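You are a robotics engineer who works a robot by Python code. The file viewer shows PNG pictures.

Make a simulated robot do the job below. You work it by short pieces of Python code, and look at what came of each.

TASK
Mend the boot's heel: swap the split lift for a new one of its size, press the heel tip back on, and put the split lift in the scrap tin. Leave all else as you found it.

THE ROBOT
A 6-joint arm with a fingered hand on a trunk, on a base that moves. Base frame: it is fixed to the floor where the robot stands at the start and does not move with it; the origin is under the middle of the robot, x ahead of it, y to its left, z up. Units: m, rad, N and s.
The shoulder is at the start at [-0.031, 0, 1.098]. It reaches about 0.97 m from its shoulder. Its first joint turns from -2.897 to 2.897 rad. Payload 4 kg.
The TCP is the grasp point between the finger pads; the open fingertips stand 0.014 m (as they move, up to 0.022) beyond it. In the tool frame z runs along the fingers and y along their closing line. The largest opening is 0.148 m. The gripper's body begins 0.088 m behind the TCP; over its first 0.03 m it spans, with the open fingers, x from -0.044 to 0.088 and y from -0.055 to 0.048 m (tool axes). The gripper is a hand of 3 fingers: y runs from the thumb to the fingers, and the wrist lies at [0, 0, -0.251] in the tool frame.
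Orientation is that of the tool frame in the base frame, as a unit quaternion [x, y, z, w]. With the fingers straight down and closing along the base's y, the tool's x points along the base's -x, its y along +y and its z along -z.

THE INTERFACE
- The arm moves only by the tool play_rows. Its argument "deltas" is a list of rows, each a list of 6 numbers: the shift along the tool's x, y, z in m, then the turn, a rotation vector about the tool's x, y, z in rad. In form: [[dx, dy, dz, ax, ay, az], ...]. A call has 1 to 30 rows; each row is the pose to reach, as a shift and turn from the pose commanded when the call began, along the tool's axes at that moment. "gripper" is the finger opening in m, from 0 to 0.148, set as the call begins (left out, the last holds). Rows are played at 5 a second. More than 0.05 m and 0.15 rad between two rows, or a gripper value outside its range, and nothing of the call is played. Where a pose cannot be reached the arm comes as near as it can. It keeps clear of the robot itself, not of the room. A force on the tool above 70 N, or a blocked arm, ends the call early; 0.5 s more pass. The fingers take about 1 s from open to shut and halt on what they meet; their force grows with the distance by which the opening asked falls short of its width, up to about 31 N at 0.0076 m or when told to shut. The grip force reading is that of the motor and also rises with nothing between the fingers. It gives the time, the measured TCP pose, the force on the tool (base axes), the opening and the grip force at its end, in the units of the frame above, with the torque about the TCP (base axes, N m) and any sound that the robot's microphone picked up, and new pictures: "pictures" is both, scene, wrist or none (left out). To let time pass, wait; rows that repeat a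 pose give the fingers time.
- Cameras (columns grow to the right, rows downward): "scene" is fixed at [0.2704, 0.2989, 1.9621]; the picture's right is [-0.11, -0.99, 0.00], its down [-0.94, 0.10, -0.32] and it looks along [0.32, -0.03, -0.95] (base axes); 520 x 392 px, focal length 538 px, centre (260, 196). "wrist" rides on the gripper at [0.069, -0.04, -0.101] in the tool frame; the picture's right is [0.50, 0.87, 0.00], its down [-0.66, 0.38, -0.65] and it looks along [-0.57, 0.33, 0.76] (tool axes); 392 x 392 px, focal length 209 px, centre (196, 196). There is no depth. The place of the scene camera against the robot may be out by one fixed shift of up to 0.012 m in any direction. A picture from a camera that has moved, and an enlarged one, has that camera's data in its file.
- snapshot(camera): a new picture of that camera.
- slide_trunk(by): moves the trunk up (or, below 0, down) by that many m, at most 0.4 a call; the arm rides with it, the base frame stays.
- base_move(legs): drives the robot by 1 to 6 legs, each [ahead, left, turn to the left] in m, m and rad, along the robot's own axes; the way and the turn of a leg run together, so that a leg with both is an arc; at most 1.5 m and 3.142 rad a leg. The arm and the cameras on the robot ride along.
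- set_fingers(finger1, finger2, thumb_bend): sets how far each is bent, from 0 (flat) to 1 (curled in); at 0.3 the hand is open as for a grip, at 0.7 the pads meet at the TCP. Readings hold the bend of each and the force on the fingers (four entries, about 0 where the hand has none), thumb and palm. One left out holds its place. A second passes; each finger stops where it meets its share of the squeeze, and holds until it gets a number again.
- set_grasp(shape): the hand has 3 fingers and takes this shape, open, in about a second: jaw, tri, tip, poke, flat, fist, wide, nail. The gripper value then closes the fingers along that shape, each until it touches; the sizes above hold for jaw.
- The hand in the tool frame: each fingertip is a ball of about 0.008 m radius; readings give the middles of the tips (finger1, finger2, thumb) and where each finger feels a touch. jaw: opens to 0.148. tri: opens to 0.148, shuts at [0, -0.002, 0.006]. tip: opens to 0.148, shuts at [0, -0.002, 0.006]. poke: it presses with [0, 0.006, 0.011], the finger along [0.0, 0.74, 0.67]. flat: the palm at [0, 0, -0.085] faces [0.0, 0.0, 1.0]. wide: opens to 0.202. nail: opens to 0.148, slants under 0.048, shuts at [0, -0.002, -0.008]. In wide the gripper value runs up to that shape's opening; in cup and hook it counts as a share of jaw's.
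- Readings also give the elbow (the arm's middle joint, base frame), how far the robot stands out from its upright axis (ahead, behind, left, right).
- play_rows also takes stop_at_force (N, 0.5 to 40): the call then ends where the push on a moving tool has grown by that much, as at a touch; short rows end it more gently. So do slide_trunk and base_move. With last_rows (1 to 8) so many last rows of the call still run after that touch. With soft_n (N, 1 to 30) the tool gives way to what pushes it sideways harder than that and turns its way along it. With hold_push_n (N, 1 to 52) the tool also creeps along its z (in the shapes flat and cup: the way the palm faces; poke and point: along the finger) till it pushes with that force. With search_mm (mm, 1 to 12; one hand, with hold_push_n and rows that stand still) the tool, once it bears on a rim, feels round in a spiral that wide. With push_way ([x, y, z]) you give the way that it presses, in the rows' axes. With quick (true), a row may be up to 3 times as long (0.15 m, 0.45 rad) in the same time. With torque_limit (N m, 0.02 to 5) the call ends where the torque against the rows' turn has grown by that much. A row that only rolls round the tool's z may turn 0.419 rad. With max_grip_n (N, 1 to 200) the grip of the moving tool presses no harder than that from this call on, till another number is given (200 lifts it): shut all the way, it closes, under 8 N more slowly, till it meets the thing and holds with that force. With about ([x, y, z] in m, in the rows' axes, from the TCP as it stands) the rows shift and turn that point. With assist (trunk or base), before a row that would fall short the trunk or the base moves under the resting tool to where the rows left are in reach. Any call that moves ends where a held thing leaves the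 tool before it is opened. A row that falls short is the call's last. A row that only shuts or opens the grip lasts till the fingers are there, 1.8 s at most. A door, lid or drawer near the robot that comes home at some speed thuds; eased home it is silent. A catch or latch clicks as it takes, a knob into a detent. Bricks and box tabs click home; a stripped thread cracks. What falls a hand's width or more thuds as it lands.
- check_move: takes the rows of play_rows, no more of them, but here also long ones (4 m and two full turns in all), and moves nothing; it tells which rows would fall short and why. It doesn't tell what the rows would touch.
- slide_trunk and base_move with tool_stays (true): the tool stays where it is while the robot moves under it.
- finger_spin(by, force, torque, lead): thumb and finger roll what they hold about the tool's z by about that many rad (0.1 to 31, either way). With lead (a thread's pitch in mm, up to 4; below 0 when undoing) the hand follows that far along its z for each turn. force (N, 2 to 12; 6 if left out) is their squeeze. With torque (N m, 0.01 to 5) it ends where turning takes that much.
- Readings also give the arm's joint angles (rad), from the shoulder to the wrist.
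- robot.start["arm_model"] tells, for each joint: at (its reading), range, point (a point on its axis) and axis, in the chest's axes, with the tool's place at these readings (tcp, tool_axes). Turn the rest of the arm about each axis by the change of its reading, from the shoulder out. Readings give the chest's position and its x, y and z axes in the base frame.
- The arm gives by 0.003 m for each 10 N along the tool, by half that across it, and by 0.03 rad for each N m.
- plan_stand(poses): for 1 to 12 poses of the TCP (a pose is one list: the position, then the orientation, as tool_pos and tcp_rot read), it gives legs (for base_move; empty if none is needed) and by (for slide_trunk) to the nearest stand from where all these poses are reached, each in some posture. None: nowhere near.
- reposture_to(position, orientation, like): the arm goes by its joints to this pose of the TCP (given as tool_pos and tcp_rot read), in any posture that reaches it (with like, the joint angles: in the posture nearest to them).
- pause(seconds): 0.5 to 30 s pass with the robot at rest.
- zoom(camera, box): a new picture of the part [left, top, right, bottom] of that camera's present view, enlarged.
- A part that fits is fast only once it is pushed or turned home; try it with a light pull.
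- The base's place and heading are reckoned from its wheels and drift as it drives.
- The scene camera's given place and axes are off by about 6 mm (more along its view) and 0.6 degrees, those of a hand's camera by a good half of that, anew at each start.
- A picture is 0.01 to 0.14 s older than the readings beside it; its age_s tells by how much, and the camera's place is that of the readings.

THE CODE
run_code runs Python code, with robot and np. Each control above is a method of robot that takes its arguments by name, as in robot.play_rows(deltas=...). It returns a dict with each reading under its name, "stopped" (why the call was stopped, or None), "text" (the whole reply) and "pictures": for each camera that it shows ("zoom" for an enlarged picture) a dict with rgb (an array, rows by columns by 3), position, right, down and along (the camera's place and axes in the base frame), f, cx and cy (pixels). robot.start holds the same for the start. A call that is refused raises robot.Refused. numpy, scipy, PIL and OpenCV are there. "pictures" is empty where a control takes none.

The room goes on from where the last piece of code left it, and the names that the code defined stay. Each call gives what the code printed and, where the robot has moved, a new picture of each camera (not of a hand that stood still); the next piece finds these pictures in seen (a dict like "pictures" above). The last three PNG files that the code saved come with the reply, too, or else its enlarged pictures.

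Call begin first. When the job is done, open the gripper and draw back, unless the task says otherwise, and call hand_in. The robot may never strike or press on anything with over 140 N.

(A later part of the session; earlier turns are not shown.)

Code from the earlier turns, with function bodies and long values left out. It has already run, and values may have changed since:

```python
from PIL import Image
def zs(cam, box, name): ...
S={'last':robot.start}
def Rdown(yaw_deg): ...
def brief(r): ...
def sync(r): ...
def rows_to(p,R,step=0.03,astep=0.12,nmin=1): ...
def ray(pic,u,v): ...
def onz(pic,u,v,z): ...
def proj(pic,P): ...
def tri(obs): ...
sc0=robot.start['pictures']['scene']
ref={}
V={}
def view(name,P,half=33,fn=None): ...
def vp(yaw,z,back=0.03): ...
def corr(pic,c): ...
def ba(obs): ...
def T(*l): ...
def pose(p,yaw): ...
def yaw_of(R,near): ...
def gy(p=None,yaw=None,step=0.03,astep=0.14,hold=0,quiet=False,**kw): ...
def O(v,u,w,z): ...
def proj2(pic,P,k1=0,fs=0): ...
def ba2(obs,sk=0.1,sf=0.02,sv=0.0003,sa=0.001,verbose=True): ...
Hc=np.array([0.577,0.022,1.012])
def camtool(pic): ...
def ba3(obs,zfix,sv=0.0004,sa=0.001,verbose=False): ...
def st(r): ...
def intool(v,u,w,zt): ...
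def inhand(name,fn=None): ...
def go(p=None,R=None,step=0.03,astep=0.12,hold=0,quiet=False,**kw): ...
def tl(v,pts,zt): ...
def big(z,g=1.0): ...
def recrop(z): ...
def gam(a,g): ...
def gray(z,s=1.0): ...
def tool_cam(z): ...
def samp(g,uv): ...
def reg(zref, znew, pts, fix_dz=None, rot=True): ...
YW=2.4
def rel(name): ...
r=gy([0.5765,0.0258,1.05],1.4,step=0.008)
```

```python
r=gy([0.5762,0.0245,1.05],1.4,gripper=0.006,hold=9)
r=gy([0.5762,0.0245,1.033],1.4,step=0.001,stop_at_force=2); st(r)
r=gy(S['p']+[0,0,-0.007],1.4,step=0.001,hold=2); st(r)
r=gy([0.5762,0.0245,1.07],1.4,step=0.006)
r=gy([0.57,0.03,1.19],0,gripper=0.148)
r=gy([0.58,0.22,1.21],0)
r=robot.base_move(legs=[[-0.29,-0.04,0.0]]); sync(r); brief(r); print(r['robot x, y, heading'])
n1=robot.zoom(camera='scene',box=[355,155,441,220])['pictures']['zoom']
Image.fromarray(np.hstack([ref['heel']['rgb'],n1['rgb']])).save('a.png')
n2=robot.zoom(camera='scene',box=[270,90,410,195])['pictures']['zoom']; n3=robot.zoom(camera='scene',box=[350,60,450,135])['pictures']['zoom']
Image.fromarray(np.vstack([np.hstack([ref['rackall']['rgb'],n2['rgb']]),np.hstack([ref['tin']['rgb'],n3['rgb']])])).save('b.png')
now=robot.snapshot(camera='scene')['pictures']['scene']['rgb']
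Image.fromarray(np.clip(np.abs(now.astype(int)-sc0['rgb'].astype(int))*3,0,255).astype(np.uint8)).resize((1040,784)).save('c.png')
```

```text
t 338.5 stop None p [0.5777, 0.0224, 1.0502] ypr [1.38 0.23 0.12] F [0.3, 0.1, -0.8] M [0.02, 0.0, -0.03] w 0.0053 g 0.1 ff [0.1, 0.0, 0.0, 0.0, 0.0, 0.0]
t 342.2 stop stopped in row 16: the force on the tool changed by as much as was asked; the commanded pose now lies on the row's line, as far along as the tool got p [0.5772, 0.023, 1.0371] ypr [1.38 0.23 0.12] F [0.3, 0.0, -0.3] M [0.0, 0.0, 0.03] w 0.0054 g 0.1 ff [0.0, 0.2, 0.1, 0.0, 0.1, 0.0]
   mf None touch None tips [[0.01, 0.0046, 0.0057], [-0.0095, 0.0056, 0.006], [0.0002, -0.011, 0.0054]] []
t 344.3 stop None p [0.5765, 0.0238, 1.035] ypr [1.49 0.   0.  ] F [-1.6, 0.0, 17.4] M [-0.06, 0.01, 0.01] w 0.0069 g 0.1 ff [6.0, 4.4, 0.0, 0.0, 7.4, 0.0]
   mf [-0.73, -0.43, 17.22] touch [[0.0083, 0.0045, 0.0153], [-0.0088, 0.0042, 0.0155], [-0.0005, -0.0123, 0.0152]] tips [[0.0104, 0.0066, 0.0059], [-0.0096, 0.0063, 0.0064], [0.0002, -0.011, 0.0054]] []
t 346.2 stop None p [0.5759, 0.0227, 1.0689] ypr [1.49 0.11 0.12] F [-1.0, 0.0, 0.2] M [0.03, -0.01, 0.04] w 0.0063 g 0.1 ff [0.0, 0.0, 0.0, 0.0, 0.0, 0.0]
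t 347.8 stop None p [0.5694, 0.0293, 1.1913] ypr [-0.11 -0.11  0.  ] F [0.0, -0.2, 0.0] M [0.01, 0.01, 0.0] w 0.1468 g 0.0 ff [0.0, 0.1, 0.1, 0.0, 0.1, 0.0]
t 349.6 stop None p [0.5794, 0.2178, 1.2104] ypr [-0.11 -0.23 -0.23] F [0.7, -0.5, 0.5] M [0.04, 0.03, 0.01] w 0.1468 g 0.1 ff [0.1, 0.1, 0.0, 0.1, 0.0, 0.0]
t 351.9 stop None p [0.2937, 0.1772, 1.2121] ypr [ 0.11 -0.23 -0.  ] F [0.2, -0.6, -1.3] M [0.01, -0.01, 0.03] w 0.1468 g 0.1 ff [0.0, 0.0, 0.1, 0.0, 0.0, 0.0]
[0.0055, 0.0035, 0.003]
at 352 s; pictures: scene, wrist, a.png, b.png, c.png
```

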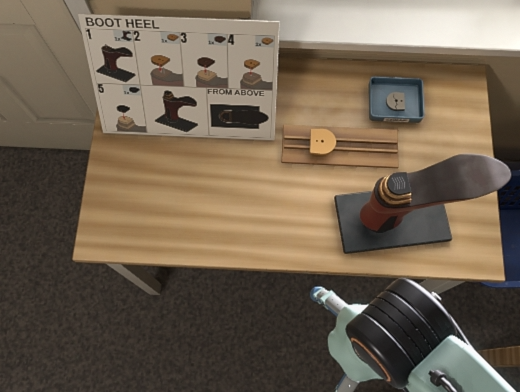

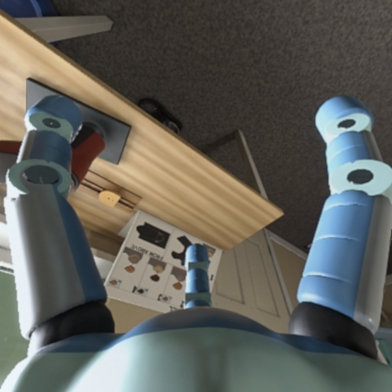

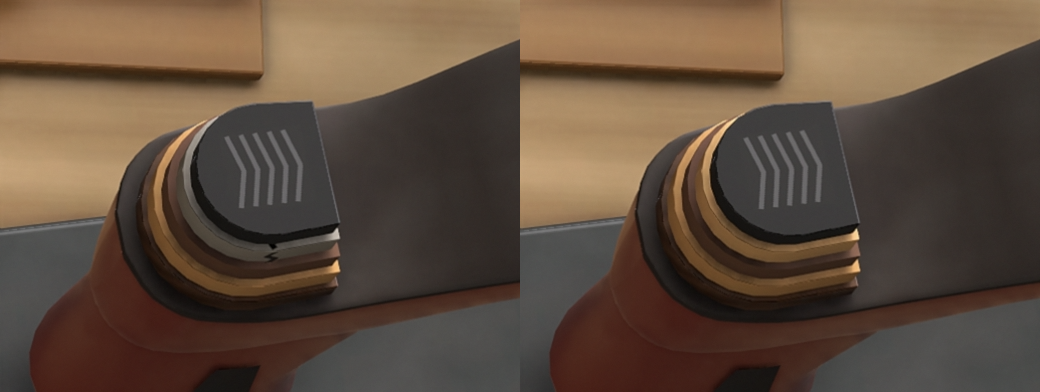

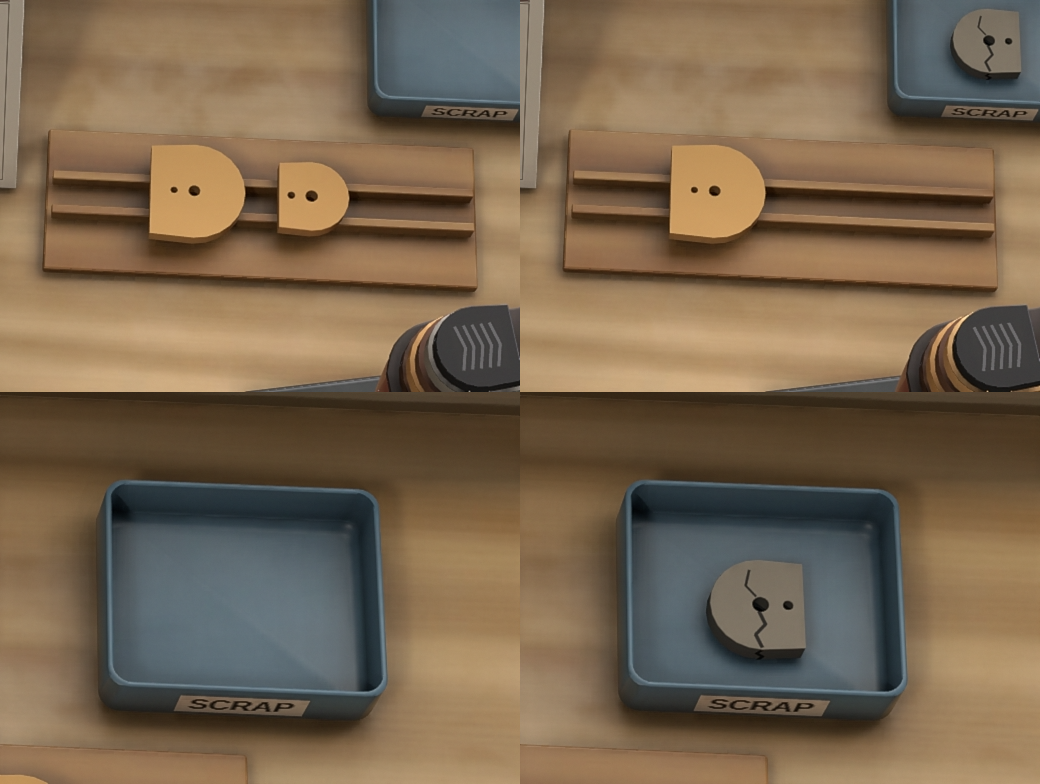

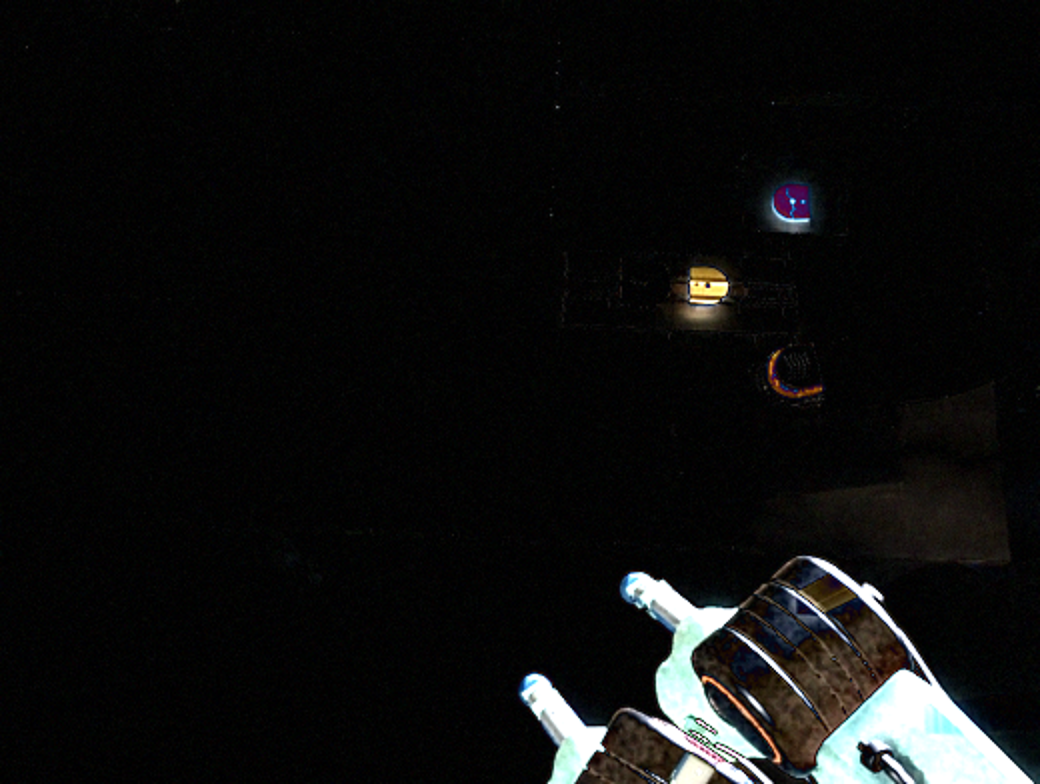

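Request:
hand_in()

```text
Handed in.
```

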